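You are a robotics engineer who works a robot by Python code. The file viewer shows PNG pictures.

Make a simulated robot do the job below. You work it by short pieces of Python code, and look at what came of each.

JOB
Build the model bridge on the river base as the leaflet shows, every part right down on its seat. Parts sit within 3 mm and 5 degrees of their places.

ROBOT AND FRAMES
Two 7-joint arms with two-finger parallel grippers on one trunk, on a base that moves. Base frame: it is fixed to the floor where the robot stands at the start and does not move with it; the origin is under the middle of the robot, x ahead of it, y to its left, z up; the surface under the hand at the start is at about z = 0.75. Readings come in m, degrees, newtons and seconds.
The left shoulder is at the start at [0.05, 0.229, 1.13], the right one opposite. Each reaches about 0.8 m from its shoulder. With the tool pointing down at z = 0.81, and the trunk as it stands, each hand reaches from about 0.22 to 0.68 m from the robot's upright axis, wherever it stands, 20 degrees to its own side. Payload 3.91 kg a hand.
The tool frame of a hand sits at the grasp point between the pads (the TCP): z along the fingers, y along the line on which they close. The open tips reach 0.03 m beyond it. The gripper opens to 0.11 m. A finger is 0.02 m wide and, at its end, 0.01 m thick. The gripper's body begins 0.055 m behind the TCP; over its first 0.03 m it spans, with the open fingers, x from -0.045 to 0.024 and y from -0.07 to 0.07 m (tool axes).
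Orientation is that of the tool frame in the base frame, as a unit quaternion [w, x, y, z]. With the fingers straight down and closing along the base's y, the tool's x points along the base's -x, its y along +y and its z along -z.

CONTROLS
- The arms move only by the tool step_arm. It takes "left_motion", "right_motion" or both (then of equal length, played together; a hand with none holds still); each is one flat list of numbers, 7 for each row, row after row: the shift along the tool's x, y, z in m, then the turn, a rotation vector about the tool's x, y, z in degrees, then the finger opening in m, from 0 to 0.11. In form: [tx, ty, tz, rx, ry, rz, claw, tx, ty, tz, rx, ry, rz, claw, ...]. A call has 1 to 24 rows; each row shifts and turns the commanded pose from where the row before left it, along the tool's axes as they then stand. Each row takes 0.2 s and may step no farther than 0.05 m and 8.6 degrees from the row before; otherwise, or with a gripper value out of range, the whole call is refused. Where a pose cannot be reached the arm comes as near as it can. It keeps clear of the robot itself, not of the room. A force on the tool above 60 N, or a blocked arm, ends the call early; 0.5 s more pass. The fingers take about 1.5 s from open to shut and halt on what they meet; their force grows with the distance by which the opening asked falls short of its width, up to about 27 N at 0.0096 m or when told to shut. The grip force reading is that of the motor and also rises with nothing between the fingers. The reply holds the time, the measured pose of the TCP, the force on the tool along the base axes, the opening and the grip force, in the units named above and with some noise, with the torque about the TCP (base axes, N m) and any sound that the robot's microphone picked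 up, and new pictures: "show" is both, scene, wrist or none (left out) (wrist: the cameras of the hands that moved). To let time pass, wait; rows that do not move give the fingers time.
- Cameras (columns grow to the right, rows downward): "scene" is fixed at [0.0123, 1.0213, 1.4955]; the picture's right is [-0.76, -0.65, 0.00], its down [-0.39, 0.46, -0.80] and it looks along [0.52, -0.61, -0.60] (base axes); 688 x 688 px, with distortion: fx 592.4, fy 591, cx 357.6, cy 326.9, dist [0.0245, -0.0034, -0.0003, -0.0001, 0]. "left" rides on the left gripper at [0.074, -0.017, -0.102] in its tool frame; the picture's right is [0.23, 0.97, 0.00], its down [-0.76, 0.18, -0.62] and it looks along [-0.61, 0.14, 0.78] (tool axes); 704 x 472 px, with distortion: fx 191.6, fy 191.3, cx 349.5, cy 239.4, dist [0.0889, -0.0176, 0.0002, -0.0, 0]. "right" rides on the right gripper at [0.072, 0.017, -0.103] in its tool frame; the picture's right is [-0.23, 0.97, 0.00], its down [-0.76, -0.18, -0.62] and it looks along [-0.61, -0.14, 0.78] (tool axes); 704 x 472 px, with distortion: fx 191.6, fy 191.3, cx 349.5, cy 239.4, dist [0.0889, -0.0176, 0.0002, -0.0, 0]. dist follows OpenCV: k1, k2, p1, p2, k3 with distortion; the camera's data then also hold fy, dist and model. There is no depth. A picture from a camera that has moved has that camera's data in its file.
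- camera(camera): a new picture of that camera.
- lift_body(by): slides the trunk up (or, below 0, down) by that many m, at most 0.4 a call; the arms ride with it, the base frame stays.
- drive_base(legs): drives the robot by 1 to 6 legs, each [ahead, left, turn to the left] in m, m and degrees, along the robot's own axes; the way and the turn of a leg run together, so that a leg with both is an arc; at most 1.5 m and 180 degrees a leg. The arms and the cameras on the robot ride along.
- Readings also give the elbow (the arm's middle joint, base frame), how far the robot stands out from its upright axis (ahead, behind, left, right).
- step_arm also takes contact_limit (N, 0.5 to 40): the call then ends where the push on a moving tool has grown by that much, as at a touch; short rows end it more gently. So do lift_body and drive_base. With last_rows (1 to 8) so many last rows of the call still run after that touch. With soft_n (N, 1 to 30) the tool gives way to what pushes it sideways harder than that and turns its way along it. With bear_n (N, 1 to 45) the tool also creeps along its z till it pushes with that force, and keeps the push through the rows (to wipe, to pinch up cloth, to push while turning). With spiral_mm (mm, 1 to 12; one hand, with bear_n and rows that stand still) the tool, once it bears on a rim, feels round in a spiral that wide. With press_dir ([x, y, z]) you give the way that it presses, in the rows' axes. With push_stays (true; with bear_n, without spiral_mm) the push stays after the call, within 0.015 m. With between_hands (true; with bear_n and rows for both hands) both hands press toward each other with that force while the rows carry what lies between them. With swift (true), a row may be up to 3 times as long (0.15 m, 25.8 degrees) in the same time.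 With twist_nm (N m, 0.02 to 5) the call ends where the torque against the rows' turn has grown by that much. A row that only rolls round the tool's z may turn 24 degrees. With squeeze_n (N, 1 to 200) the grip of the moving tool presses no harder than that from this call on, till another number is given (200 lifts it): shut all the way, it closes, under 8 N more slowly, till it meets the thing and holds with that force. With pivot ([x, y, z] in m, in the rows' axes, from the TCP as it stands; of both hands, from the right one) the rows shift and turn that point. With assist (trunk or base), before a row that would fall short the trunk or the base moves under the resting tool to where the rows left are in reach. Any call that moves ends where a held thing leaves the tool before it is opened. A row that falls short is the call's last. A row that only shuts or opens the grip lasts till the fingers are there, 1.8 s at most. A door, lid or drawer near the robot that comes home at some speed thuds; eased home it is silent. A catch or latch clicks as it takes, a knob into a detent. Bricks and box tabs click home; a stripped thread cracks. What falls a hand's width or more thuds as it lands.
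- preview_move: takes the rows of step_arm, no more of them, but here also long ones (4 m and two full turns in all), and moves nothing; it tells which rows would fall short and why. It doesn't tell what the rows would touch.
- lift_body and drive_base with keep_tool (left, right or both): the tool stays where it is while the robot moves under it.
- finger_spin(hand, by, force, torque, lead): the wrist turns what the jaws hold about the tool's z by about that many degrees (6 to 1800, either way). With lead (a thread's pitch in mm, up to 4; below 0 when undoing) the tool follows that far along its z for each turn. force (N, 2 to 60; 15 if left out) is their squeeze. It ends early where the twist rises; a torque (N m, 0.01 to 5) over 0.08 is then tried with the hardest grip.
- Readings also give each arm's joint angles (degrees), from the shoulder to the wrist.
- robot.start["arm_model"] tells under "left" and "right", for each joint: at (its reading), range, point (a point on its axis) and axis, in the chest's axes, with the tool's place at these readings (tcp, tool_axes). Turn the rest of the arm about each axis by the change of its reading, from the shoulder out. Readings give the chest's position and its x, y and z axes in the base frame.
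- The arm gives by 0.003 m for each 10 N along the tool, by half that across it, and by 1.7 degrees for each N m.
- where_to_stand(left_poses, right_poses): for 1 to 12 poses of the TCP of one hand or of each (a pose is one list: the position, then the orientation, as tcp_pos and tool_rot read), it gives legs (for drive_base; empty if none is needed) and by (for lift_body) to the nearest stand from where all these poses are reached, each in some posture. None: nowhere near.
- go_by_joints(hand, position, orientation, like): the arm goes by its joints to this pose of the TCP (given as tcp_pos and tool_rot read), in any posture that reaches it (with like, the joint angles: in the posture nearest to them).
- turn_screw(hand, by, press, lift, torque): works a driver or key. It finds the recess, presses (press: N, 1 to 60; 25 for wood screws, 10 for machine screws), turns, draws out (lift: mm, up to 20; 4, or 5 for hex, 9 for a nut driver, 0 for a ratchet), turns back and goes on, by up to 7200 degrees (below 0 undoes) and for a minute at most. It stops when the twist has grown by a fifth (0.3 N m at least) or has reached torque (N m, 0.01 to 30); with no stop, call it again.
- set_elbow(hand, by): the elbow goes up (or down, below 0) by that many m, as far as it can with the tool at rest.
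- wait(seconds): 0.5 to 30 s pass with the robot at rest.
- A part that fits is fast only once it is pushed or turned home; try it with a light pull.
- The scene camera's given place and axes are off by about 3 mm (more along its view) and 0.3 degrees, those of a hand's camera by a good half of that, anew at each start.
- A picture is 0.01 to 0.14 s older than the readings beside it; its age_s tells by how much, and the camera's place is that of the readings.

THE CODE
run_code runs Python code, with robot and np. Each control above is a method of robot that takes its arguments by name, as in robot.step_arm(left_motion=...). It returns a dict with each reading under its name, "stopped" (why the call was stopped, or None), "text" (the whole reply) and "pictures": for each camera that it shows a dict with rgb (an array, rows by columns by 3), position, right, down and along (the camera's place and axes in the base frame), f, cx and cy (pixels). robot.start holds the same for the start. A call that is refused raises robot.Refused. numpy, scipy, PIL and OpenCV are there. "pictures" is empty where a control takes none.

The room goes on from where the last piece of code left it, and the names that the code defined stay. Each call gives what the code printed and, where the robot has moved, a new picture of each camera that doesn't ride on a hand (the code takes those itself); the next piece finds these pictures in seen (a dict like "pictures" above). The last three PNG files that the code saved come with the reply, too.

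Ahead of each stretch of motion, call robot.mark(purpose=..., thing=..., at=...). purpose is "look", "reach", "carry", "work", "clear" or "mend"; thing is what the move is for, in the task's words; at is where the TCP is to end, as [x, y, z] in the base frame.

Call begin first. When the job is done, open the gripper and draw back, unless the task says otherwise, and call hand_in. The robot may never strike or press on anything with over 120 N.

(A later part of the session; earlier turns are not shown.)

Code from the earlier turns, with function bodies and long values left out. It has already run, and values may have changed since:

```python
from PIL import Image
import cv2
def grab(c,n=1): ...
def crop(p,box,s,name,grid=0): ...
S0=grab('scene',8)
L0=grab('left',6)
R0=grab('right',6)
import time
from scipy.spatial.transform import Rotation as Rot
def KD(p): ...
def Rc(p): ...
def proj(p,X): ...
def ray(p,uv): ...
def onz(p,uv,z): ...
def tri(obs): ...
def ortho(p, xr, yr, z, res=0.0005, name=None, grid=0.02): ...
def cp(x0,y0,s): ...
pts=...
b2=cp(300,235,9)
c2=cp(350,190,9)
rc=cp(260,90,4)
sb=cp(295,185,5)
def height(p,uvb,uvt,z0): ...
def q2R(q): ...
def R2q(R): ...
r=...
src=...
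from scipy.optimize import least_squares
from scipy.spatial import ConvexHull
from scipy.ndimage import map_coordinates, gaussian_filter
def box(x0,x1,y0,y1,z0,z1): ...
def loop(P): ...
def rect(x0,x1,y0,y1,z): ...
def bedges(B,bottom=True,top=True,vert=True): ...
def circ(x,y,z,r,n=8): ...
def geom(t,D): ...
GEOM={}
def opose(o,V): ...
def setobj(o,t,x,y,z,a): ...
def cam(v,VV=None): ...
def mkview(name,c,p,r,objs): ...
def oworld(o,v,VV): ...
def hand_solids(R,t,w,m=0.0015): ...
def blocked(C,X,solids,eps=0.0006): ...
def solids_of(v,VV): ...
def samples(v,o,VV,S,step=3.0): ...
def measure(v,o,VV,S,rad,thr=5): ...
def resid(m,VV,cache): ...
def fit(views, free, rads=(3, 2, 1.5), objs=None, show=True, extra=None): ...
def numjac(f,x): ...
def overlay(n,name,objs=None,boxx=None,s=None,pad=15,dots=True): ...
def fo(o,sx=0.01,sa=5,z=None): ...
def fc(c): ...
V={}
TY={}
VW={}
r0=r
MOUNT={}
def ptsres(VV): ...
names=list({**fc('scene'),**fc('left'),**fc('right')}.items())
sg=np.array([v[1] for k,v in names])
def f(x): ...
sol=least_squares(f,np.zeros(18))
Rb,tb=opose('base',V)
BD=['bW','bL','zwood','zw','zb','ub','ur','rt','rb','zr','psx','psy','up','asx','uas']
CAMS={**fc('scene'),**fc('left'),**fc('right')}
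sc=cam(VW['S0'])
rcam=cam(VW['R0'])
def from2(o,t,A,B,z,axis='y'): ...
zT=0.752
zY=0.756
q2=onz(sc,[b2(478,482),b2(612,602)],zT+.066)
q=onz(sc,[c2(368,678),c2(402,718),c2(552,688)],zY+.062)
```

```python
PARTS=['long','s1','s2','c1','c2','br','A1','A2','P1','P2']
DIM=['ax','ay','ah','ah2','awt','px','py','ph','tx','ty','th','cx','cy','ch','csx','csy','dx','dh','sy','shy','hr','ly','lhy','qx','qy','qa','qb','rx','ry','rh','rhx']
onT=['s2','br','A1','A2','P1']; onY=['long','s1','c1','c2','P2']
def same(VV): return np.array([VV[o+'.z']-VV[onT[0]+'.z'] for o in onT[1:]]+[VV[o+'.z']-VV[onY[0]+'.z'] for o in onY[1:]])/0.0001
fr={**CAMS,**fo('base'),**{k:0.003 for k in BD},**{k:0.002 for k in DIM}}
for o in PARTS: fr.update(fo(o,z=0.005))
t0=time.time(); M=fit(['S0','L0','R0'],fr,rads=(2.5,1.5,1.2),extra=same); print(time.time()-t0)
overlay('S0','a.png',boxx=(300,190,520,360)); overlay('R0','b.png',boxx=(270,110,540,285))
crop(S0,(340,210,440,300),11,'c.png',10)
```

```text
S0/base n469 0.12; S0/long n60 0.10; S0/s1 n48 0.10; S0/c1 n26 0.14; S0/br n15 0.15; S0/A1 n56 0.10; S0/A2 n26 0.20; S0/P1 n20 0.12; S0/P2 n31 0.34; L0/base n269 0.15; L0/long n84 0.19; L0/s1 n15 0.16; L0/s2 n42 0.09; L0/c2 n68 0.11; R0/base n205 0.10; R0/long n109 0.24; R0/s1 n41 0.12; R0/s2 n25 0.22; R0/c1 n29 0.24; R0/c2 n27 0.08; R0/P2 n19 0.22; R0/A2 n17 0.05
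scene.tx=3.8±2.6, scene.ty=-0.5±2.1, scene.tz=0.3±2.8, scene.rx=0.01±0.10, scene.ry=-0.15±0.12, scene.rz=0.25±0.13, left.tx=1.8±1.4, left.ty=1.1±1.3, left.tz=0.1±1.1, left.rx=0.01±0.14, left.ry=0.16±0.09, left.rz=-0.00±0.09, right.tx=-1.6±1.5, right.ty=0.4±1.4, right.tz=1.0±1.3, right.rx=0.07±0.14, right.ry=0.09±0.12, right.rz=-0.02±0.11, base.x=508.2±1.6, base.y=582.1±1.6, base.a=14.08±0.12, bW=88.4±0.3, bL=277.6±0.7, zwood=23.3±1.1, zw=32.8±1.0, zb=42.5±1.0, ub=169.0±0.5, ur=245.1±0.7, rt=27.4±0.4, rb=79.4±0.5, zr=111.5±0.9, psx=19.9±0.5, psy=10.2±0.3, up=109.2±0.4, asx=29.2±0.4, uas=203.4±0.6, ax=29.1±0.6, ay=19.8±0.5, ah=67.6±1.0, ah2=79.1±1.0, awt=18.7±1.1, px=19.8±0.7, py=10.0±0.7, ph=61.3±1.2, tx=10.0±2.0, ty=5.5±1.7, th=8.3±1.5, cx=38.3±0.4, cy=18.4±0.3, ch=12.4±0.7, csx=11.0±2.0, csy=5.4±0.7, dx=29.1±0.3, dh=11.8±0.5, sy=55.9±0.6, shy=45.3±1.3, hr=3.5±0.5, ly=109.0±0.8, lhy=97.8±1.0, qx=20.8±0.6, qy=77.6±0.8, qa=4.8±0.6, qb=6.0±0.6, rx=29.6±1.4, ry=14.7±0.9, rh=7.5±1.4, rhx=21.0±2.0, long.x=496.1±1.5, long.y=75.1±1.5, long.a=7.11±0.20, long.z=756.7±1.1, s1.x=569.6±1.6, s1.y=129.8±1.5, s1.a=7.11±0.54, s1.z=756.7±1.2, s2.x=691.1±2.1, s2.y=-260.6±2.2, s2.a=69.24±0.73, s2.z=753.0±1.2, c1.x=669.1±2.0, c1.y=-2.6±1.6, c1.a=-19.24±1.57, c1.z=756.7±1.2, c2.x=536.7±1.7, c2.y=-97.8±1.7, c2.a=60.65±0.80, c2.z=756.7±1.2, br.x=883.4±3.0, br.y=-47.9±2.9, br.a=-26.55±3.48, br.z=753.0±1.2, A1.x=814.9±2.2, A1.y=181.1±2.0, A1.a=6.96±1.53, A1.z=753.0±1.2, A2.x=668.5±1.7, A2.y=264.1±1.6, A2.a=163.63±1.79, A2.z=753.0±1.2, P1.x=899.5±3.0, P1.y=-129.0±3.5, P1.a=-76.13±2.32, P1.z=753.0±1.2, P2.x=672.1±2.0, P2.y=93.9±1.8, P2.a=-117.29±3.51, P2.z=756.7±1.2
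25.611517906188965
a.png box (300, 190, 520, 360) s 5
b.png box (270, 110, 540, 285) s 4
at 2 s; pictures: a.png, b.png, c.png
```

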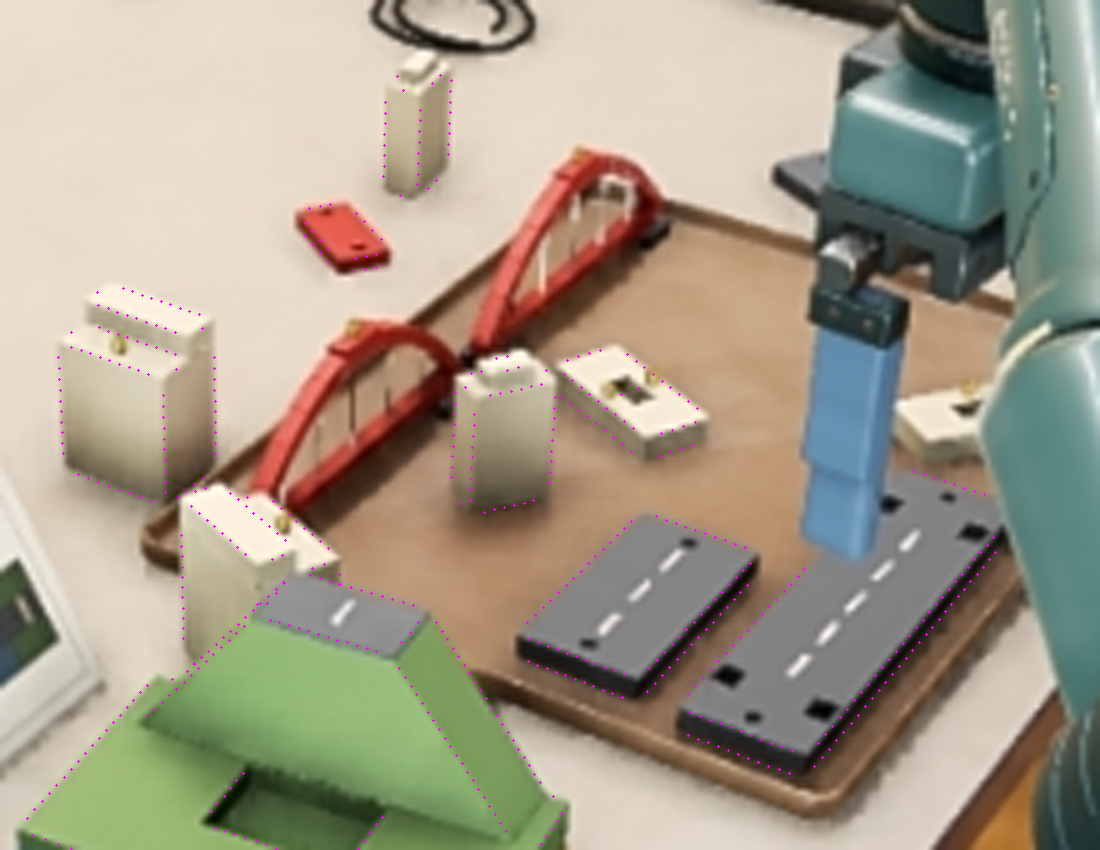

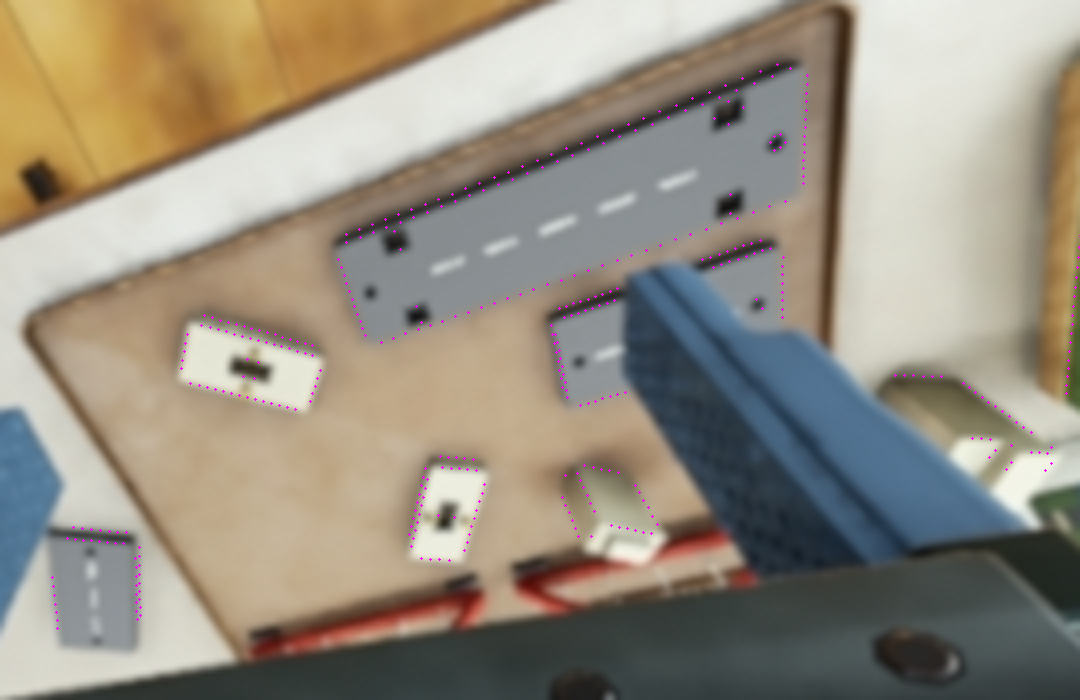

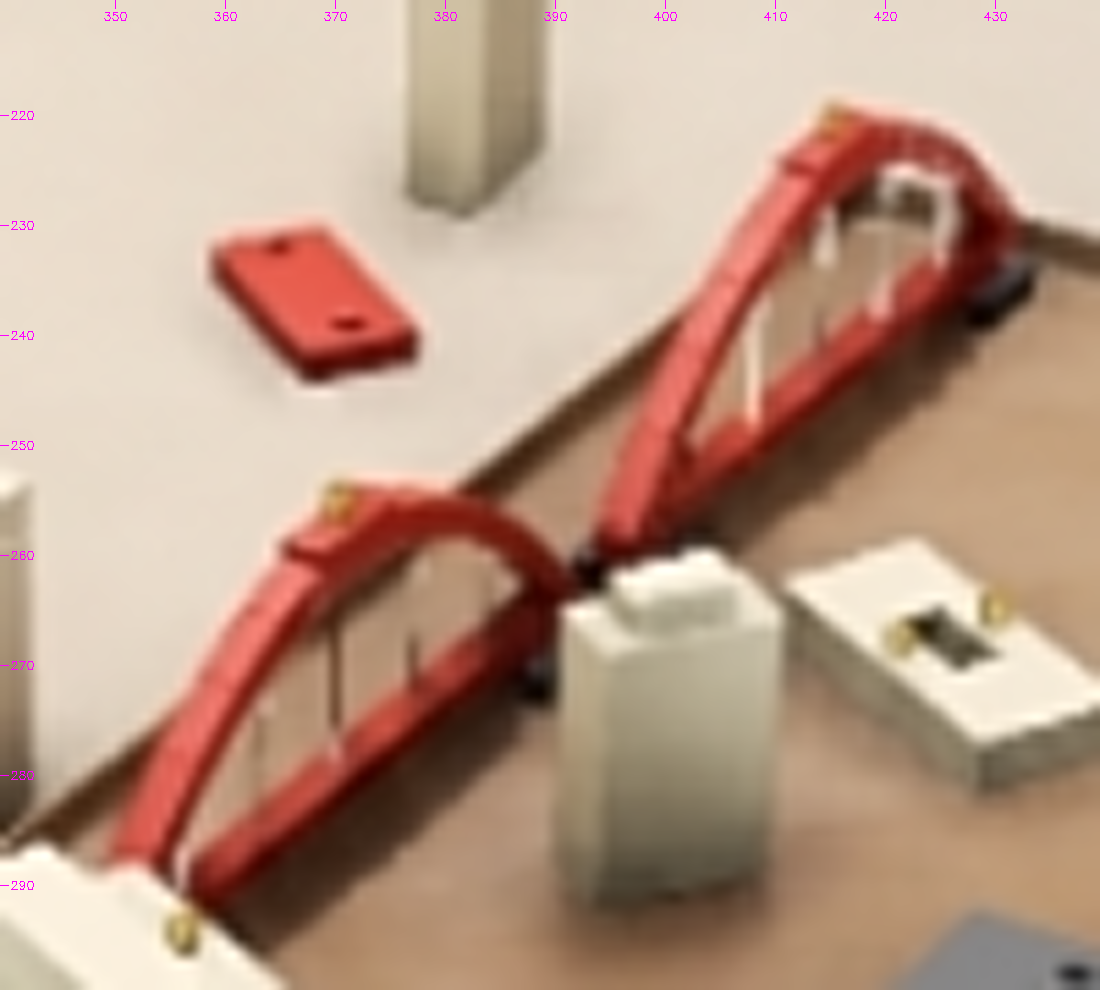

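```python
src=r'''
AM=robot.start['arm_model']
def fk(h,q,full=False):
    m=AM[h]; R=np.eye(3); t=np.zeros(3); P=[];A=[]
    for i in range(7):
        p=R@np.array(m['point'][i])+t; a=R@np.array(m['axis'][i]); a/=np.linalg.norm(a); P.append(p); A.append(a)
        Ri=Rot.from_rotvec(a*np.radians(q[i]-m['at'][i])).as_matrix(); R=Ri@R; t=Ri@(t-p)+p
    T=R@np.array(m['tcp'])+t; RT=R@np.array(m['tool_axes']).T
    return (T,RT,np.array(P),np.array(A)) if full else (T,RT)
def Rz(a): return Rot.from_euler('z',a,degrees=True).as_matrix()
def down(psi): 
    c,s=np.cos(np.radians(psi)),np.sin(np.radians(psi)); return np.array([[c,s,0],[s,-c,0],[0,0,-1.]])
def ik(h,pos,R,stand,q0,cz=1.1303,it=60):
    Rb=Rz(stand[2]); p=Rb.T@(np.array(pos)-[stand[0],stand[1],cz]); Rr=Rb.T@R
    rg=np.array(AM[h]['range']); q=np.array(q0,float)
    for i in range(it):
        T,RT,P,A=fk(h,q,True); e=np.r_[p-T,0.2*Rot.from_matrix(Rr@RT.T).as_rotvec()]
        if np.linalg.norm(e)<2e-5: break
        J=np.r_[np.cross(A,T-P).T,0.2*A.T]; w=np.ones(7)
        for k in range(3):
            Jw=J*w; dq=np.degrees(w*(Jw.T@np.linalg.solve(Jw@Jw.T+1e-4*np.eye(6),e)))
            bad=((q+dq<rg[:,0])&(q<=rg[:,0]+.01))|((q+dq>rg[:,1])&(q>=rg[:,1]-.01))
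            if not bad.any(): break
            w[bad]=0
        dq*=min(1,10/np.abs(dq).max()); q=np.clip(q+dq,rg[:,0],rg[:,1])
    return q,np.linalg.norm(e),Rb@P[3]+[stand[0],stand[1],cz]
def B2W(x,y,z):
    R,t=opose('base',V); return R@np.array([x,y,z])+t
'''
open('lib2.py','w').write(src); exec(src)
for j4 in (2,10,20,30,40,50):
    q=list(AM['left']['at']); q[3]=j4; T,RT,Pp,A=fk('left',q,True); print(j4,np.linalg.norm(Pp[5]-Pp[1]))
def pose(p,psi): return [float(x) for x in p]+R2q(down(psi))
ba=V['base.a']
sets={'A1':[pose([.815,.181,.825],97),pose([.815,.181,.93],97),pose(B2W(0,-.224,.105),ba+90)],
 'A1A2':[pose([.815,.181,.825],97),pose([.815,.181,.93],97),pose(B2W(0,-.224,.105),ba+90),pose([.668,.264,.825],254),pose(B2W(0,.224,.105),ba+270)],
 'P1':[pose([.9,-.129,.81],194),pose(B2W(0,-.109,.08),ba+180)],
 'brace':[pose([.883,-.048,.785],154),pose(B2W(0,0,.21),ba+180)],
 's2':[pose([.691,-.26,.785],159),pose(B2W(0,-.165,.13),ba+90)]}
for k,v in sets.items():
    try: print(k,robot.where_to_stand(left_poses=v)['text'])
    except Exception as e: print(k,e)
# leaflet plane
sc=cam(VW['S0']); rcam=cam(VW['R0']); a4=cp(55,185,4); rb=cp(500,160,5)
print(tri([(sc,a4(885,692)),(rcam,rb(466,252))]),tri([(sc,a4(686,855)),(rcam,rb(884,148))]),tri([(sc,a4(718,368)),(rcam,rb(775,648))]))
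print(onz(sc,[a4(447,1075),a4(1063,568)],0.753))
```

```text
2 0.6106181680131484
10 0.6111775224766149
20 0.607691660465827
30 0.5995821710098601
40 0.5869108248553481
50 0.5697741468183861
A1 legs: [[0.225, 0.0, 0.0], [0.0, 0.0, -15.0]]
by: -0.1
A1A2 legs: [[0.225, 0.075, 0.0], [0.0, 0.0, -15.0]]
by: -0.1
P1 legs: [[0.225, -0.15, 0.0], [0.0, 0.0, -30.0]]
by: -0.1
brace legs: [[0.225, -0.075, 0.0], [0.0, 0.0, -30.0]]
by: -0.1
s2 legs: [[0.225, -0.15, 0.0], [0.0, 0.0, -15.0]]
by: -0.1
(array([0.6956, 0.4544, 0.7662]), [array([-0.1, -0.1]), array([-0. , -0.1])]) (array([0.6799, 0.5882, 0.7647]), [array([0.1, 0.1]), array([0. , 0.1])]) (array([0.7804, 0.4624, 0.9171]), [array([0.1, 0.3]), array([0.2, 0.4])])
[[0.6632 0.7264 0.753 ]
 [0.712  0.3138 0.753 ]]
at 2 s; pictures: scene
```

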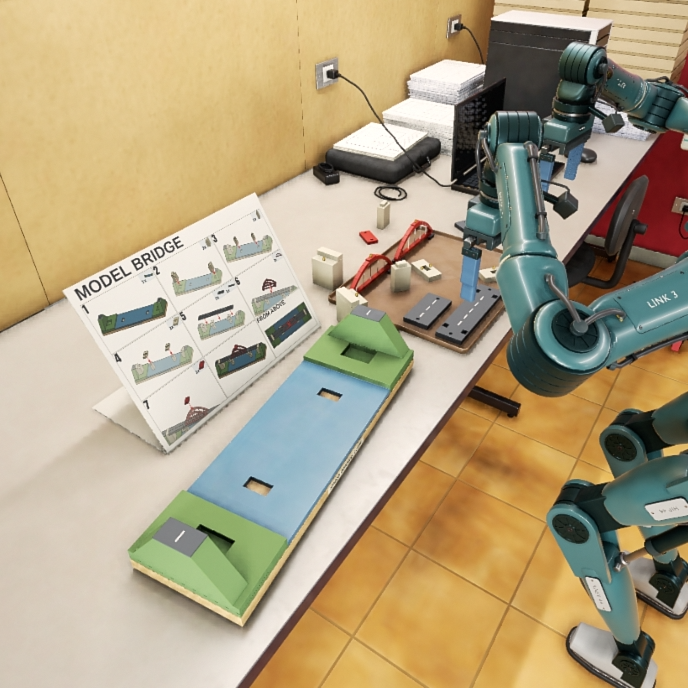

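```python
src=r'''
RD={'r':r0}
def rd(): return RD['r']
def cur(h='left'):
    r=rd(); return np.array(r[h+'_tcp_pos']),q2R(r[h+'_tool_rot'])
def psi_of(R): return np.degrees(np.arctan2(R[1,0],R[0,0]))%360
def plan(p0,R0,w0,wps,blend=0.04,vmax=0.042,amax=7.5,ramp=1.5,psi0=None):
    # wps: list of (pos, psi, width); psi counts on from psi0 without wrapping
    ps0=psi_of(R0) if psi0 is None else psi_of(R0)+360*round((psi0-psi_of(R0))/360)
    K=[np.r_[p0,ps0,w0]]+[np.r_[p,a,w] for p,a,w in wps]; K=np.array(K,float)
    D=[K[0]]
    for i in range(1,len(K)-1):
        l0=np.linalg.norm(K[i,:3]-K[i-1,:3]); l1=np.linalg.norm(K[i+1,:3]-K[i,:3])
        bl=blend[i-1] if np.ndim(blend) else blend
        a=K[i]+(K[i-1]-K[i])*min(0.5,bl/max(l0,1e-6)); b=K[i]+(K[i+1]-K[i])*min(0.5,bl/max(l1,1e-6))
        D+=list(np.linspace(D[-1],a,30)[1:])+[(1-t)**2*a+2*t*(1-t)*K[i]+t*t*b for t in np.linspace(0,1,20)[1:]]
    D+=list(np.linspace(D[-1],K[-1],30)[1:]); D=np.array(D); d=np.diff(D,axis=0)
    s=np.r_[0,np.cumsum(np.maximum(np.maximum(np.linalg.norm(d[:,:3],axis=1)/vmax,np.abs(d[:,3])/amax),1e-9))]
    N=max(1,int(np.ceil(s[-1]+ramp)))
    while True:
        tt=(np.arange(N)+.5); vv=np.minimum(1,np.minimum(tt,N-tt)/max(ramp,0.5))
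        if vv.sum()>=s[-1]: break
        N+=1
    ss=np.cumsum(vv)/vv.sum()*s[-1]
    out=np.stack([np.interp(ss,s,D[:,k]) for k in range(5)],1)
    tilt=Rot.from_matrix(R0@down(ps0).T).as_rotvec()
    return [(o[:3],Rot.from_rotvec(tilt*(1-f)).as_matrix()@down(o[3]),o[4]) for o,f in zip(out,ss/s[-1])]
def rows(p0,R0,path):
    out=[]; p,R=p0,R0
    for q,Rq,w in path:
        out.append(list(R.T@(q-p))+list(Rot.from_matrix(R.T@Rq).as_rotvec(degrees=True))+[min(0.11,max(0,w))]); p,R=q,Rq
    return np.array(out,float)
def flat(a): return [round(float(x),6) for x in np.ravel(a)]
def brief(r,h='left'):
    R=q2R(r[h+'_tool_rot'])
    print(f"t={r['time']} stopped={r['stopped']} tcp={r[h+'_tcp_pos']} psi={psi_of(R):.2f} zaxis={np.round(R[:2,2],4)} F={r[h+'_force']} mean={r.get(h+'_mean force')} M={r[h+'_moment']} w={r[h+'_width']} gf={r[h+'_gripper_force']} q={r[h+'_joint angles']} elbow={r[h+'_elbow']} base={r['robot x, y, heading']} chest={r['chest position']}")
    keys=set(k for k in r)
    for ln in r['text'].split('\n'):
        if not any(ln.startswith(k) for k in ('time','left_','right_','trunk','robot x','stands','chest')): print('   >>',ln)
WC={'left':0.11,'right':0.11}
def go(wps,h='left',dry=False,psi0=None,kw={},**pk):
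    p0,R0=cur(h); pa=plan(p0,R0,WC[h],wps,psi0=psi0 if psi0 is not None else wps[0][1],**pk); rw=rows(p0,R0,pa)
    if dry:
        print(len(rw),'rows;',robot.preview_move(**{h+'_motion':flat(rw[:24] if len(rw)<=24 else rows(p0,R0,[pa[int(round(i))] for i in np.linspace(0,len(pa)-1,24)]))})['text']); return pa
    for i in range(0,len(rw),24):
        r=robot.step_arm(**{h+'_motion':flat(rw[i:i+24])},**kw); RD['r']=r
        if r['stopped']: break
    WC[h]=wps[-1][2]; brief(r,h); return r
def leg_to(x,y,hd):
    x0,y0,h0=rd()['robot x, y, heading']; d=Rz(h0)[:2,:2].T@np.array([x-x0,y-y0]); th=np.radians(hd-h0)
    if abs(th)>1e-3:
        Vm=np.array([[np.sin(th),-(1-np.cos(th))],[1-np.cos(th),np.sin(th)]])/th; d=np.linalg.solve(Vm,d)
    return [round(float(d[0]),4),round(float(d[1]),4),round(float(hd-h0),2)]
def simul(h,stand,q,seq,cz=1.1303,verbose=True):
    T,RT=fk(h,q); p=Rz(stand[2])@T+[stand[0],stand[1],cz]; R=Rz(stand[2])@RT; ps=psi_of(R)
    for name,pos,psi in seq:
        pa=plan(p,R,0.1,[(np.array(pos),psi,0.1)],psi0=ps); worst=0
        for pp,RR,w in pa: q,e,el=ik(h,pp,RR,stand,q,cz); worst=max(worst,e)
        if verbose: print(f'{name:8s} q={np.round(q)} err={worst*1000:.1f} elbow={np.round(el,2)}')
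        p,R,ps=pp,RR,psi
    return q
'''
open('lib3.py','w').write(src); exec(src)
st1=(0.195,0.085,-12)
up=np.array([0,0,1.])
aR=B2W(0,-.224,.105); aL=B2W(0,.224,.105); pR=B2W(0,-.109,.08); pL=B2W(0,.109,.08)
seq=[('A1h',[.815,.181,.92],97),('A1',[.815,.181,.825],97),('A1h',[.815,.181,.96],97),('aRh',aR+.1*up,104),('aR',aR,104),('aRh',aR+.08*up,104),
('A2h',[.668,.264,.93],254),('A2',[.668,.264,.825],254),('A2h',[.668,.264,.97],254),('aLh',aL+.1*up,284),('aL',aL,284),('aLh',aL+.08*up,284),
('P2h',[.672,.094,.93],153),('P2',[.672,.094,.81],153),('P2h',[.672,.094,.97],153),('pLh',pL+.1*up,284),('pL',pL,284)]
q=simul('left',st1,r0['left_joint angles'],seq)
q=simul('right',(0,0,0),r0['right_joint angles'],[('park',[.27,-.38,1.03],150)])
```

```text
A1h      q=[ 75.  29. -66.  65.  71. -99. -39.] err=0.0 elbow=[0.59 0.37 1.07]
A1       q=[ 67.  27. -68.  60.  67. -89. -42.] err=0.0 elbow=[0.58 0.36 1.03]
A1h      q=[  79.   29.  -65.   65.   72. -104.  -39.] err=0.0 elbow=[0.59 0.37 1.09]
aRh      q=[ 57.  90. -53. 133.  93. -93. -21.] err=0.0 elbow=[0.37 0.6  1.13]
aR       q=[ 46.  88. -64. 131.  77. -78. -20.] err=0.0 elbow=[0.38 0.6  1.12]
aRh      q=[ 55.  91. -56. 133.  90. -89. -21.] err=0.0 elbow=[0.37 0.6  1.13]
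A2h      q=[  61.   57.  -56.  111.   79. -104.  134.] err=0.0 elbow=[0.51 0.51 1.05]
A2       q=[ 51.  56. -61. 107.  68. -91. 132.] err=0.0 elbow=[0.49 0.51 1.02]
A2h      q=[  65.   56.  -53.  111.   82. -109.  135.] err=0.0 elbow=[0.51 0.5  1.06]
aLh      q=[ 57. 119. -81.  69. 112. -77.  64.] err=0.0 elbow=[0.24 0.6  1.21]
aL       q=[  63.  113. -100.   66.  116.  -63.   62.] err=0.0 elbow=[0.26 0.6  1.17]
aLh      q=[ 59. 118. -85.  69. 112. -75.  64.] err=0.0 elbow=[0.24 0.6  1.2 ]
P2h      q=[  70.   28.  -66.   98.   74. -106.   49.] err=0.0 elbow=[0.58 0.37 1.04]
P2       q=[ 60.  28. -73.  92.  64. -93.  45.] err=0.0 elbow=[0.56 0.37 0.99]
P2h      q=[  74.   27.  -64.   97.   78. -110.   50.] err=0.0 elbow=[0.59 0.37 1.06]
pLh      q=[ 51. 125. -79.  97. 110. -66.  86.] err=0.0 elbow=[0.22 0.58 1.24]
pL       q=[ 52. 116. -94.  94. 107. -52.  87.] err=0.0 elbow=[0.26 0.6  1.2 ]
park     q=[  70.   99.  -52.  133.  -75.  102. -114.] err=0.0 elbow=[ 0.02 -0.54  1.15]
at 2 s; pictures: none, as the robot has not moved
```

```python
robot.mark(purpose='reach',thing='first abutment',at=[0.815,0.181,0.825])
lg=leg_to(*st1); print(lg)
r=robot.drive_base(legs=[lg]); RD['r']=r; brief(r); brief(r,'right'); print(r['stands out'])
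def snap(name,c,objs,n=4,held=()):
    p=grab(c,n); v=mkview(name,c,p,rd(),list(objs)+list(held)); v['held']=list(held); return v
snap('L1','left',['base','s1','long']); snap('R1','right',['base','long','s1','s2','c1','c2','P2','A1','A2','P1','br']); snap('S1','scene',['base'],6)
Image.fromarray(VW['L1']['rgb']).save('a.png'); Image.fromarray(VW['R1']['rgb']).save('b.png')
```

```text
[0.1834, 0.1053, -11.9]
t=3.4 stopped=None tcp=[0.5995, 0.3266, 1.0477] psi=168.29 zaxis=[ 0.002  -0.0002] F=[0.9, -0.5, 0.2] mean=None M=[0.0, 0.02, -0.01] w=0.1099 gf=0.1 q=[71.7, 70.7, -46.6, 122.1, 99.1, -115.2, 51.1] elbow=[0.4578, 0.5574, 1.1047] base=[0.1921, 0.0854, -11.9] chest=[0.192, 0.0848, 1.1301]
t=3.4 stopped=None tcp=[0.593, -0.0274, 1.0642] psi=168.29 zaxis=[-0.002   0.0002] F=[-0.1, -0.4, 0.2] mean=None M=[-0.01, 0.01, -0.03] w=0.1101 gf=0.0 q=[89.2, 15.9, -66.3, 96.7, -87.9, 113.4, -98.9] elbow=[0.4751, -0.2765, 1.1363] base=[0.1921, 0.0854, -11.9] chest=[0.192, 0.0848, 1.1301]
[0.461, 0.295, 0.587, 0.36]
at 3 s; pictures: scene, a.png, b.png
```

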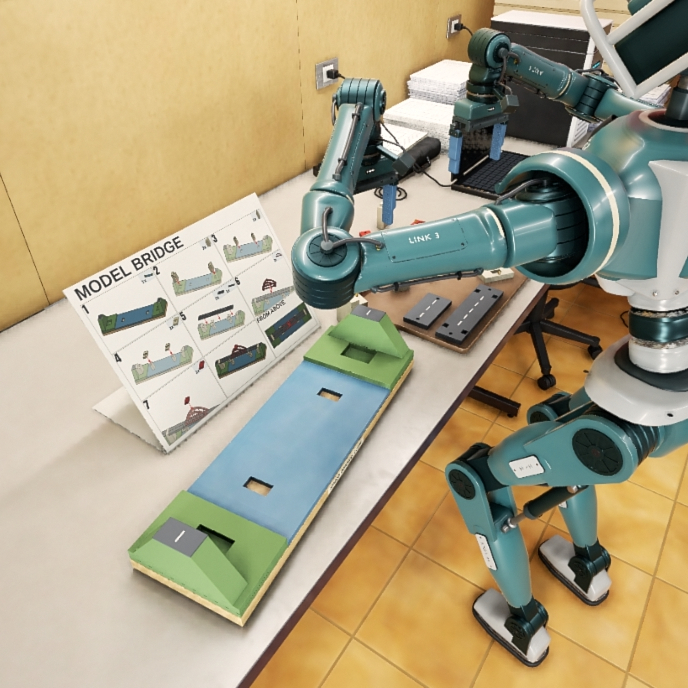

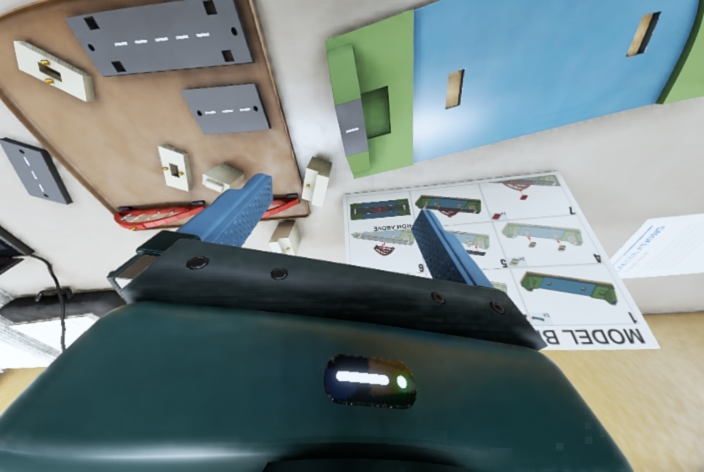

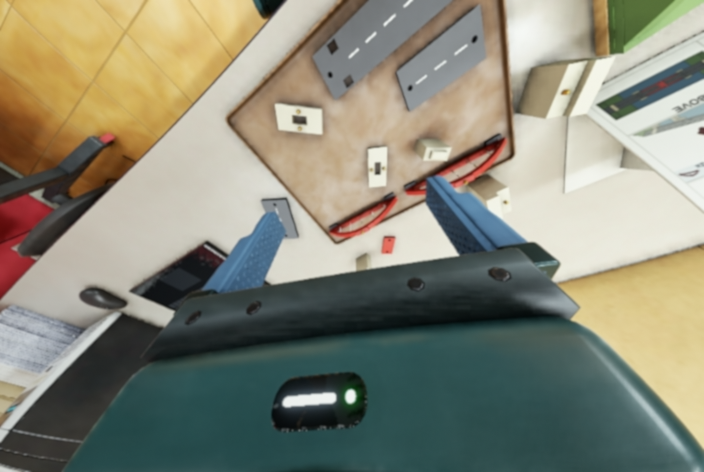

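```python
VW['L1']['objs']=['base','long','s1','s2','c1','c2','P2','A1','A2']
VW['S1']['mask']=[[(280,60),(688,60),(688,340),(520,295),(380,300),(330,315),(285,290)]]
fr={**CAMS,**fo('base'),**{k:0.002 for k in BD},**{k:0.002 for k in DIM}}
for o in PARTS: fr.update(fo(o,z=0.005))
t0=time.time(); M=fit(['S0','L0','R0','L1','R1'],fr,rads=(2.5,1.5),extra=same); print(time.time()-t0)
overlay('L1','a.png',boxx=(0,0,704,270),s=2); overlay('R1','b.png',boxx=(260,0,640,280),s=3)
im=VW['L1']['rgb'][160:360,330:670][::-1,::-1]; Image.fromarray(cv2.resize(im,None,fx=4,fy=4,interpolation=cv2.INTER_LANCZOS4)).save('c.png')
```

```text
S0/base n472 0.14; S0/long n61 0.17; S0/s1 n48 0.10; S0/c1 n27 0.10; S0/br n15 0.12; S0/A1 n56 0.10; S0/A2 n26 0.17; S0/P1 n20 0.11; S0/P2 n32 0.27; L0/base n263 0.18; L0/long n83 0.34; L0/s1 n15 0.15; L0/s2 n40 0.14; L0/c2 n71 0.25; R0/base n209 0.20; R0/long n113 0.49; R0/s1 n37 0.27; R0/s2 n25 0.40; R0/c1 n29 0.39; R0/c2 n29 0.24; R0/P2 n17 0.40; R0/A2 n15 0.36; L1/base n329 0.13; L1/long n158 0.24; L1/s1 n98 0.18; L1/s2 n96 0.08; L1/c1 n59 0.16; L1/c2 n108 0.11; L1/P2 n39 0.29; L1/A1 n19 0.18; L1/A2 n40 0.12; R1/base n58 0.14; R1/long n64 0.16; R1/s1 n133 0.30; R1/s2 n42 0.21; R1/c1 n53 0.19; R1/c2 n68 0.30; R1/P2 n36 0.31; R1/A1 n22 0.32; R1/A2 n149 0.18; R1/br n14 0.19
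scene.tx=4.8±2.3, scene.ty=0.4±1.8, scene.tz=-1.9±2.1, scene.rx=-0.04±0.08, scene.ry=-0.04±0.09, scene.rz=0.46±0.10, left.tx=0.4±1.2, left.ty=2.9±1.1, left.tz=-0.9±0.9, left.rx=-0.18±0.05, left.ry=0.00±0.05, left.rz=0.16±0.06, right.tx=-0.8±1.0, right.ty=1.3±1.0, right.tz=3.2±0.9, right.rx=0.16±0.08, right.ry=-0.05±0.07, right.rz=0.14±0.07, base.x=508.0±1.4, base.y=583.0±1.5, base.a=14.34±0.07, bW=88.6±0.2, bL=278.4±0.4, zwood=23.2±0.8, zw=32.3±0.8, zb=42.1±0.7, ub=169.7±0.3, ur=245.7±0.4, rt=27.5±0.3, rb=79.5±0.4, zr=111.3±0.8, psx=20.2±0.3, psy=10.2±0.2, up=109.7±0.2, asx=29.3±0.2, uas=204.0±0.4, ax=28.9±0.2, ay=20.1±0.2, ah=68.4±0.6, ah2=79.8±0.6, awt=19.9±0.4, px=20.1±0.4, py=10.3±0.4, ph=61.9±0.8, tx=11.0±1.1, ty=6.0±0.6, th=8.4±1.0, cx=38.1±0.2, cy=18.2±0.1, ch=13.0±0.4, csx=11.8±0.5, csy=5.7±0.3, dx=28.8±0.1, dh=11.2±0.3, sy=56.2±0.2, shy=45.4±0.3, hr=3.2±0.2, ly=109.0±0.3, lhy=98.0±0.4, qx=21.0±0.3, qy=78.0±0.3, qa=5.2±0.3, qb=6.3±0.2, rx=29.4±1.3, ry=15.1±0.6, rh=7.9±1.1, rhx=21.0±2.0, long.x=497.8±1.0, long.y=74.6±1.0, long.a=7.34±0.11, long.z=757.1±0.8, s1.x=571.5±1.0, s1.y=129.6±1.0, s1.a=7.38±0.21, s1.z=757.0±0.8, s2.x=694.3±0.9, s2.y=-261.5±1.0, s2.a=69.51±0.38, s2.z=753.0±0.9, c1.x=670.9±1.0, c1.y=-2.0±1.0, c1.a=-19.35±0.58, c1.z=757.1±0.8, c2.x=538.5±0.9, c2.y=-97.7±0.9, c2.a=60.67±0.35, c2.z=757.1±0.8, br.x=885.8±1.9, br.y=-46.8±1.5, br.a=-26.04±2.80, br.z=753.0±0.9, A1.x=816.5±1.3, A1.y=182.3±1.3, A1.a=7.96±1.12, A1.z=753.0±0.9, A2.x=669.3±1.2, A2.y=265.7±1.2, A2.a=163.92±0.41, A2.z=753.0±0.9, P1.x=902.9±2.3, P1.y=-128.2±2.9, P1.a=-74.77±2.17, P1.z=753.0±0.9, P2.x=673.7±1.1, P2.y=95.0±1.1, P2.a=-116.04±1.63, P2.z=757.1±0.8
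46.06491279602051
a.png box (0, 0, 704, 270) s 2
b.png box (260, 0, 640, 280) s 3
at 3 s; pictures: a.png, b.png, c.png
```

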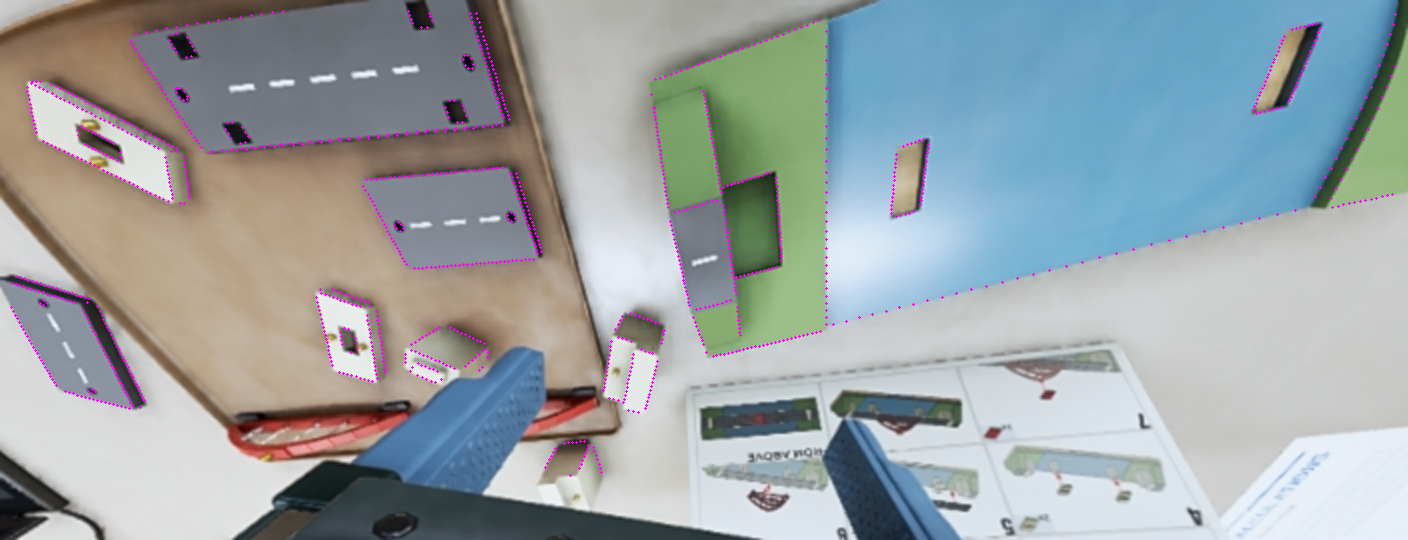

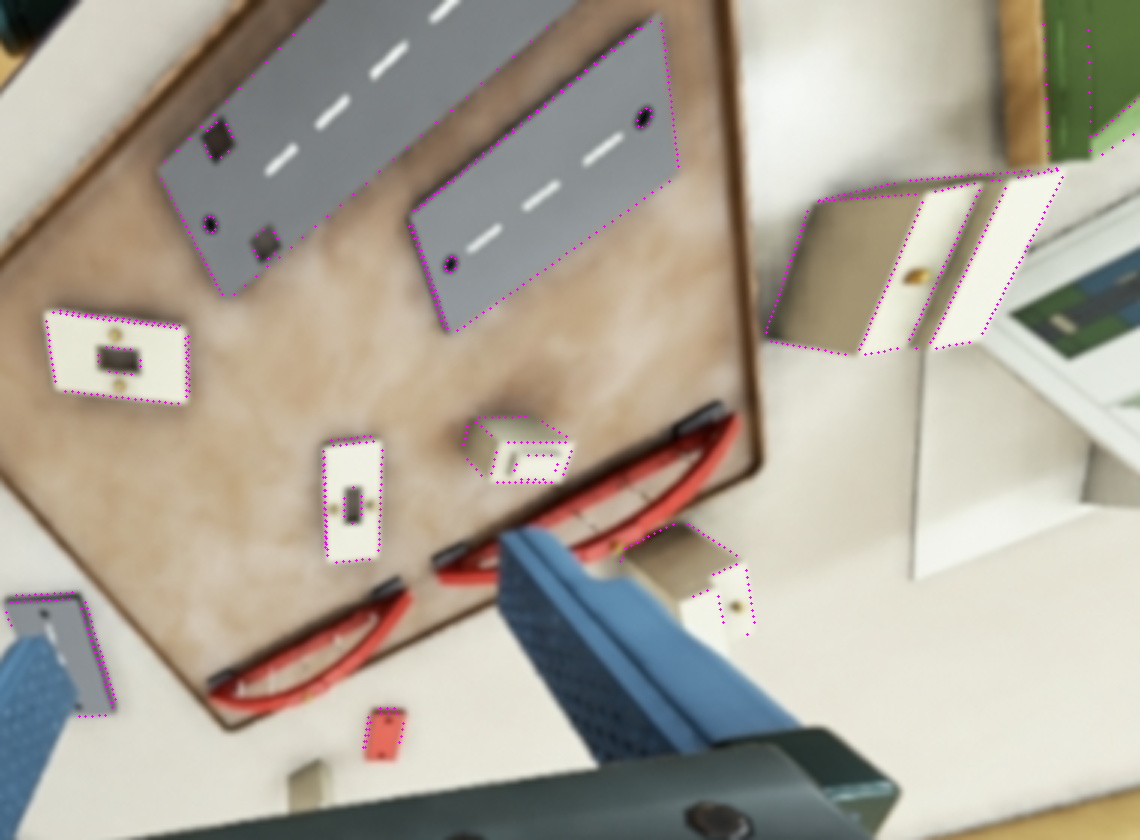

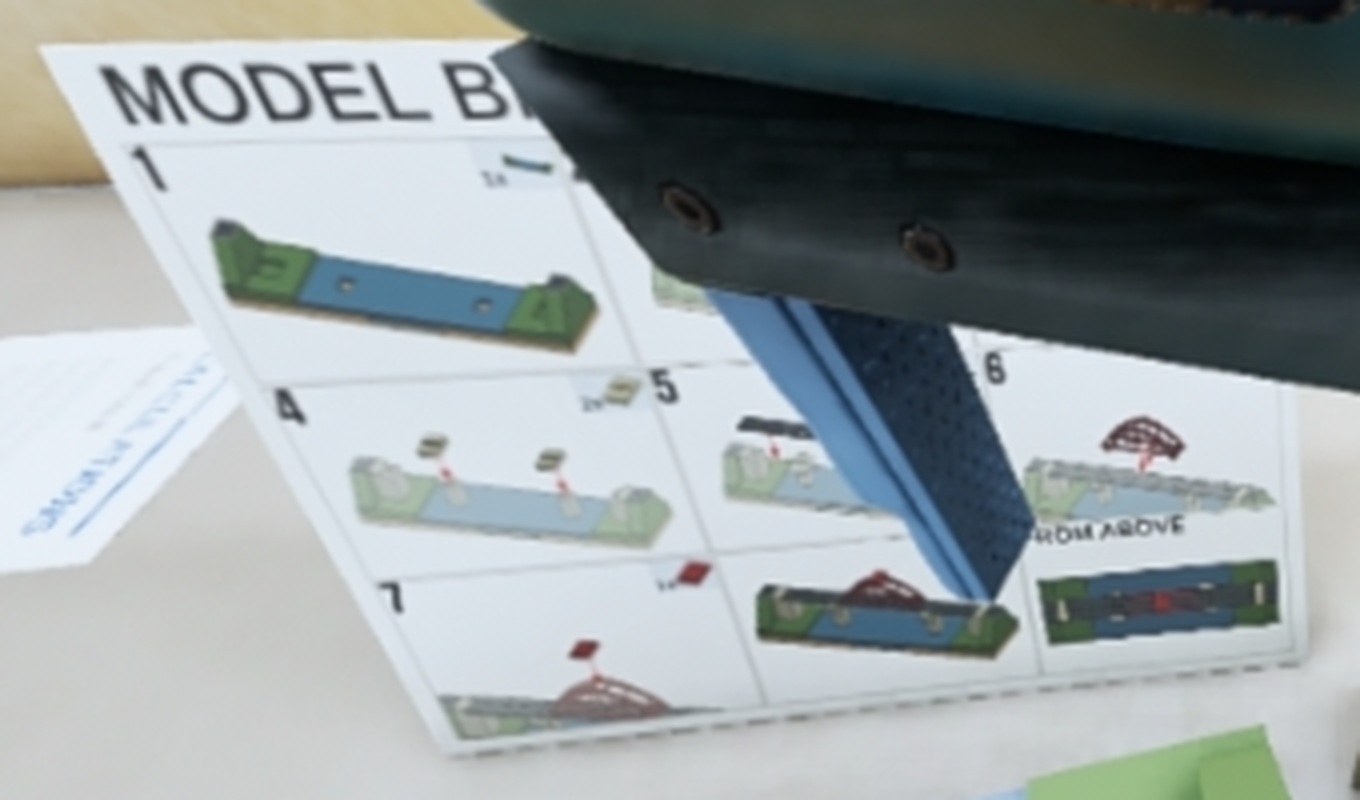

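```python
def addview(n):
    for k in 'xyz': V.setdefault(n+'.d'+k,0.); V.setdefault(n+'.w'+k,0.)
def fv(n,st=0.0006,sr=0.08):
    addview(n); d={n+'.d'+k:(0.,st) for k in 'xyz'}; d.update({n+'.w'+k:(0.,sr) for k in 'xyz'}); return d
for n,c_ in (('L1','left'),('R1','right')):
    old=VW[n]; v=snap(n,c_,old['objs'],6)
    print(old['pg'],v['pg'],old['Rg'][2],v['Rg'][2], np.abs(old['rgb'].astype(float)-v['rgb']).mean())
    g0=cv2.cvtColor(old['rgb'],cv2.COLOR_RGB2GRAY).astype(np.float32)[:170]; g1=cv2.cvtColor(v['rgb'],cv2.COLOR_RGB2GRAY).astype(np.float32)[:170]
    print(cv2.phaseCorrelate(g0,g1))
fr={**CAMS,**fo('base'),**{k:0.002 for k in BD},**{k:0.002 for k in DIM}}
for o in PARTS: fr.update(fo(o,z=0.005))
for n in ('L0','R0','L1','R1'): fr.update(fv(n,0.001,0.15))
t0=time.time(); M=fit(['S0','L0','R0','L1','R1'],fr,rads=(2,1.5),extra=same); print(time.time()-t0)
```

```text
[0.5251 0.3243 1.149 ] [0.5251 0.3243 1.149 ] [ 0.6231  0.0161 -0.782 ] [ 0.6231  0.0161 -0.782 ] 0.4352599752824859
((-0.007654258759544064, 0.0008302342444466149), 0.9949595600293006)
[0.5254 0.0058 1.1676] [0.5254 0.0058 1.1676] [ 0.564  -0.2636 -0.7826] [ 0.564  -0.2636 -0.7826] 4.103184586864407
((0.001886208615758278, -0.00016315319177806487), 1.0104666241304374)
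S0/base n472 0.14; S0/long n64 0.14; S0/s1 n48 0.10; S0/c1 n28 0.09; S0/br n15 0.17; S0/A1 n56 0.11; S0/A2 n26 0.17; S0/P1 n20 0.10; S0/P2 n32 0.22; L0/base n267 0.15; L0/long n86 0.18; L0/s1 n16 0.22; L0/s2 n36 0.04; L0/c2 n71 0.18; R0/base n207 0.10; R0/long n114 0.26; R0/s1 n38 0.31; R0/s2 n25 0.23; R0/c1 n29 0.29; R0/c2 n29 0.13; R0/P2 n19 0.27; R0/A2 n24 0.27; L1/base n330 0.13; L1/long n164 0.18; L1/s1 n98 0.16; L1/s2 n96 0.08; L1/c1 n60 0.15; L1/c2 n108 0.10; L1/P2 n41 0.18; L1/A1 n20 0.21; L1/A2 n40 0.12; R1/base n56 0.07; R1/long n64 0.16; R1/s1 n129 0.22; R1/s2 n43 0.19; R1/c1 n53 0.17; R1/c2 n68 0.32; R1/P2 n37 0.33; R1/A1 n27 0.30; R1/A2 n149 0.18; R1/P1 n4 0.19; R1/br n16 0.18
scene.tx=3.4±2.4, scene.ty=0.6±1.8, scene.tz=-1.2±2.5, scene.rx=-0.03±0.08, scene.ry=-0.12±0.11, scene.rz=0.29±0.11, left.tx=1.5±1.4, left.ty=2.0±1.3, left.tz=-0.3±1.2, left.rx=-0.10±0.12, left.ry=0.09±0.11, left.rz=0.02±0.12, right.tx=-0.8±1.4, right.ty=0.0±1.3, right.tz=2.0±1.2, right.rx=0.10±0.13, right.ry=0.02±0.12, right.rz=-0.01±0.12, base.x=508.4±1.6, base.y=583.4±1.5, base.a=14.14±0.11, bW=88.5±0.2, bL=277.9±0.6, zwood=23.1±0.8, zw=32.4±0.8, zb=42.3±0.8, ub=169.4±0.4, ur=245.3±0.5, rt=27.5±0.4, rb=79.4±0.4, zr=111.3±0.8, psx=20.2±0.3, psy=10.2±0.2, up=109.5±0.3, asx=29.2±0.2, uas=203.7±0.5, ax=28.9±0.2, ay=20.1±0.2, ah=68.4±0.6, ah2=79.8±0.6, awt=19.9±0.4, px=20.1±0.4, py=10.3±0.4, ph=61.9±0.8, tx=11.2±1.0, ty=6.1±0.5, th=8.3±1.0, cx=38.1±0.2, cy=18.2±0.1, ch=13.0±0.4, csx=11.9±0.5, csy=5.7±0.3, dx=28.7±0.1, dh=11.2±0.3, sy=56.1±0.2, shy=45.4±0.3, hr=3.2±0.2, ly=108.9±0.4, lhy=97.9±0.4, qx=20.9±0.3, qy=77.9±0.3, qa=5.3±0.3, qb=6.2±0.2, rx=29.3±1.3, ry=15.2±0.6, rh=7.9±1.1, rhx=21.0±2.0, long.x=496.7±1.4, long.y=75.5±1.3, long.a=7.20±0.14, long.z=756.8±0.9, s1.x=570.4±1.4, s1.y=130.3±1.3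, s1.a=7.20±0.23, s1.z=756.8±0.9, s2.x=692.0±1.7, s2.y=-260.6±1.8, s2.a=69.19±0.38, s2.z=753.0±0.9, c1.x=669.4±1.5, c1.y=-1.6±1.4, c1.a=-19.51±0.58, c1.z=756.8±0.9, c2.x=536.8±1.5, c2.y=-96.8±1.5, c2.a=60.52±0.35, c2.z=756.8±0.9, br.x=883.9±2.4, br.y=-46.9±1.9, br.a=-26.25±2.52, br.z=753.0±0.9, A1.x=815.5±1.7, A1.y=182.2±1.6, A1.a=7.73±1.08, A1.z=753.0±0.9, A2.x=668.7±1.5, A2.y=266.0±1.4, A2.a=163.76±0.42, A2.z=753.0±0.9, P1.x=901.2±2.4, P1.y=-128.5±2.7, P1.a=-74.64±2.13, P1.z=753.0±0.9, P2.x=672.6±1.5, P2.y=95.3±1.4, P2.a=-115.77±1.62, P2.z=756.8±0.9, L0.dx=0.3±0.8, L0.dy=0.8±0.8, L0.dz=-0.2±0.7, L0.wx=-0.01±0.10, L0.wy=-0.03±0.11, L0.wz=-0.01±0.10, R0.dx=-0.2±0.8, R0.dy=-0.2±0.8, R0.dz=0.4±0.8, R0.wx=-0.02±0.10, R0.wy=-0.04±0.12, R0.wz=0.01±0.10, L1.dx=-0.1±0.8, L1.dy=-0.3±0.8, L1.dz=0.6±0.7, L1.wx=-0.03±0.10, L1.wy=0.08±0.11, L1.wz=-0.02±0.10, R1.dx=0.5±0.8, R1.dy=-0.2±0.8, R1.dz=-0.8±0.8, R1.wx=0.00±0.11, R1.wy=-0.02±0.12, R1.wz=-0.02±0.10
28.524506092071533
at 3 s; pictures: none, as the robot has not moved
```

```python
crop(VW['R1'],(320,175,440,250),9,'a.png',10); crop(VW['R1'],(395,120,525,215),9,'b.png',10); crop(VW['L1'],(105,180,315,245),6,'c.png',10)
```

```text
at 3 s; pictures: a.png, b.png, c.png
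```

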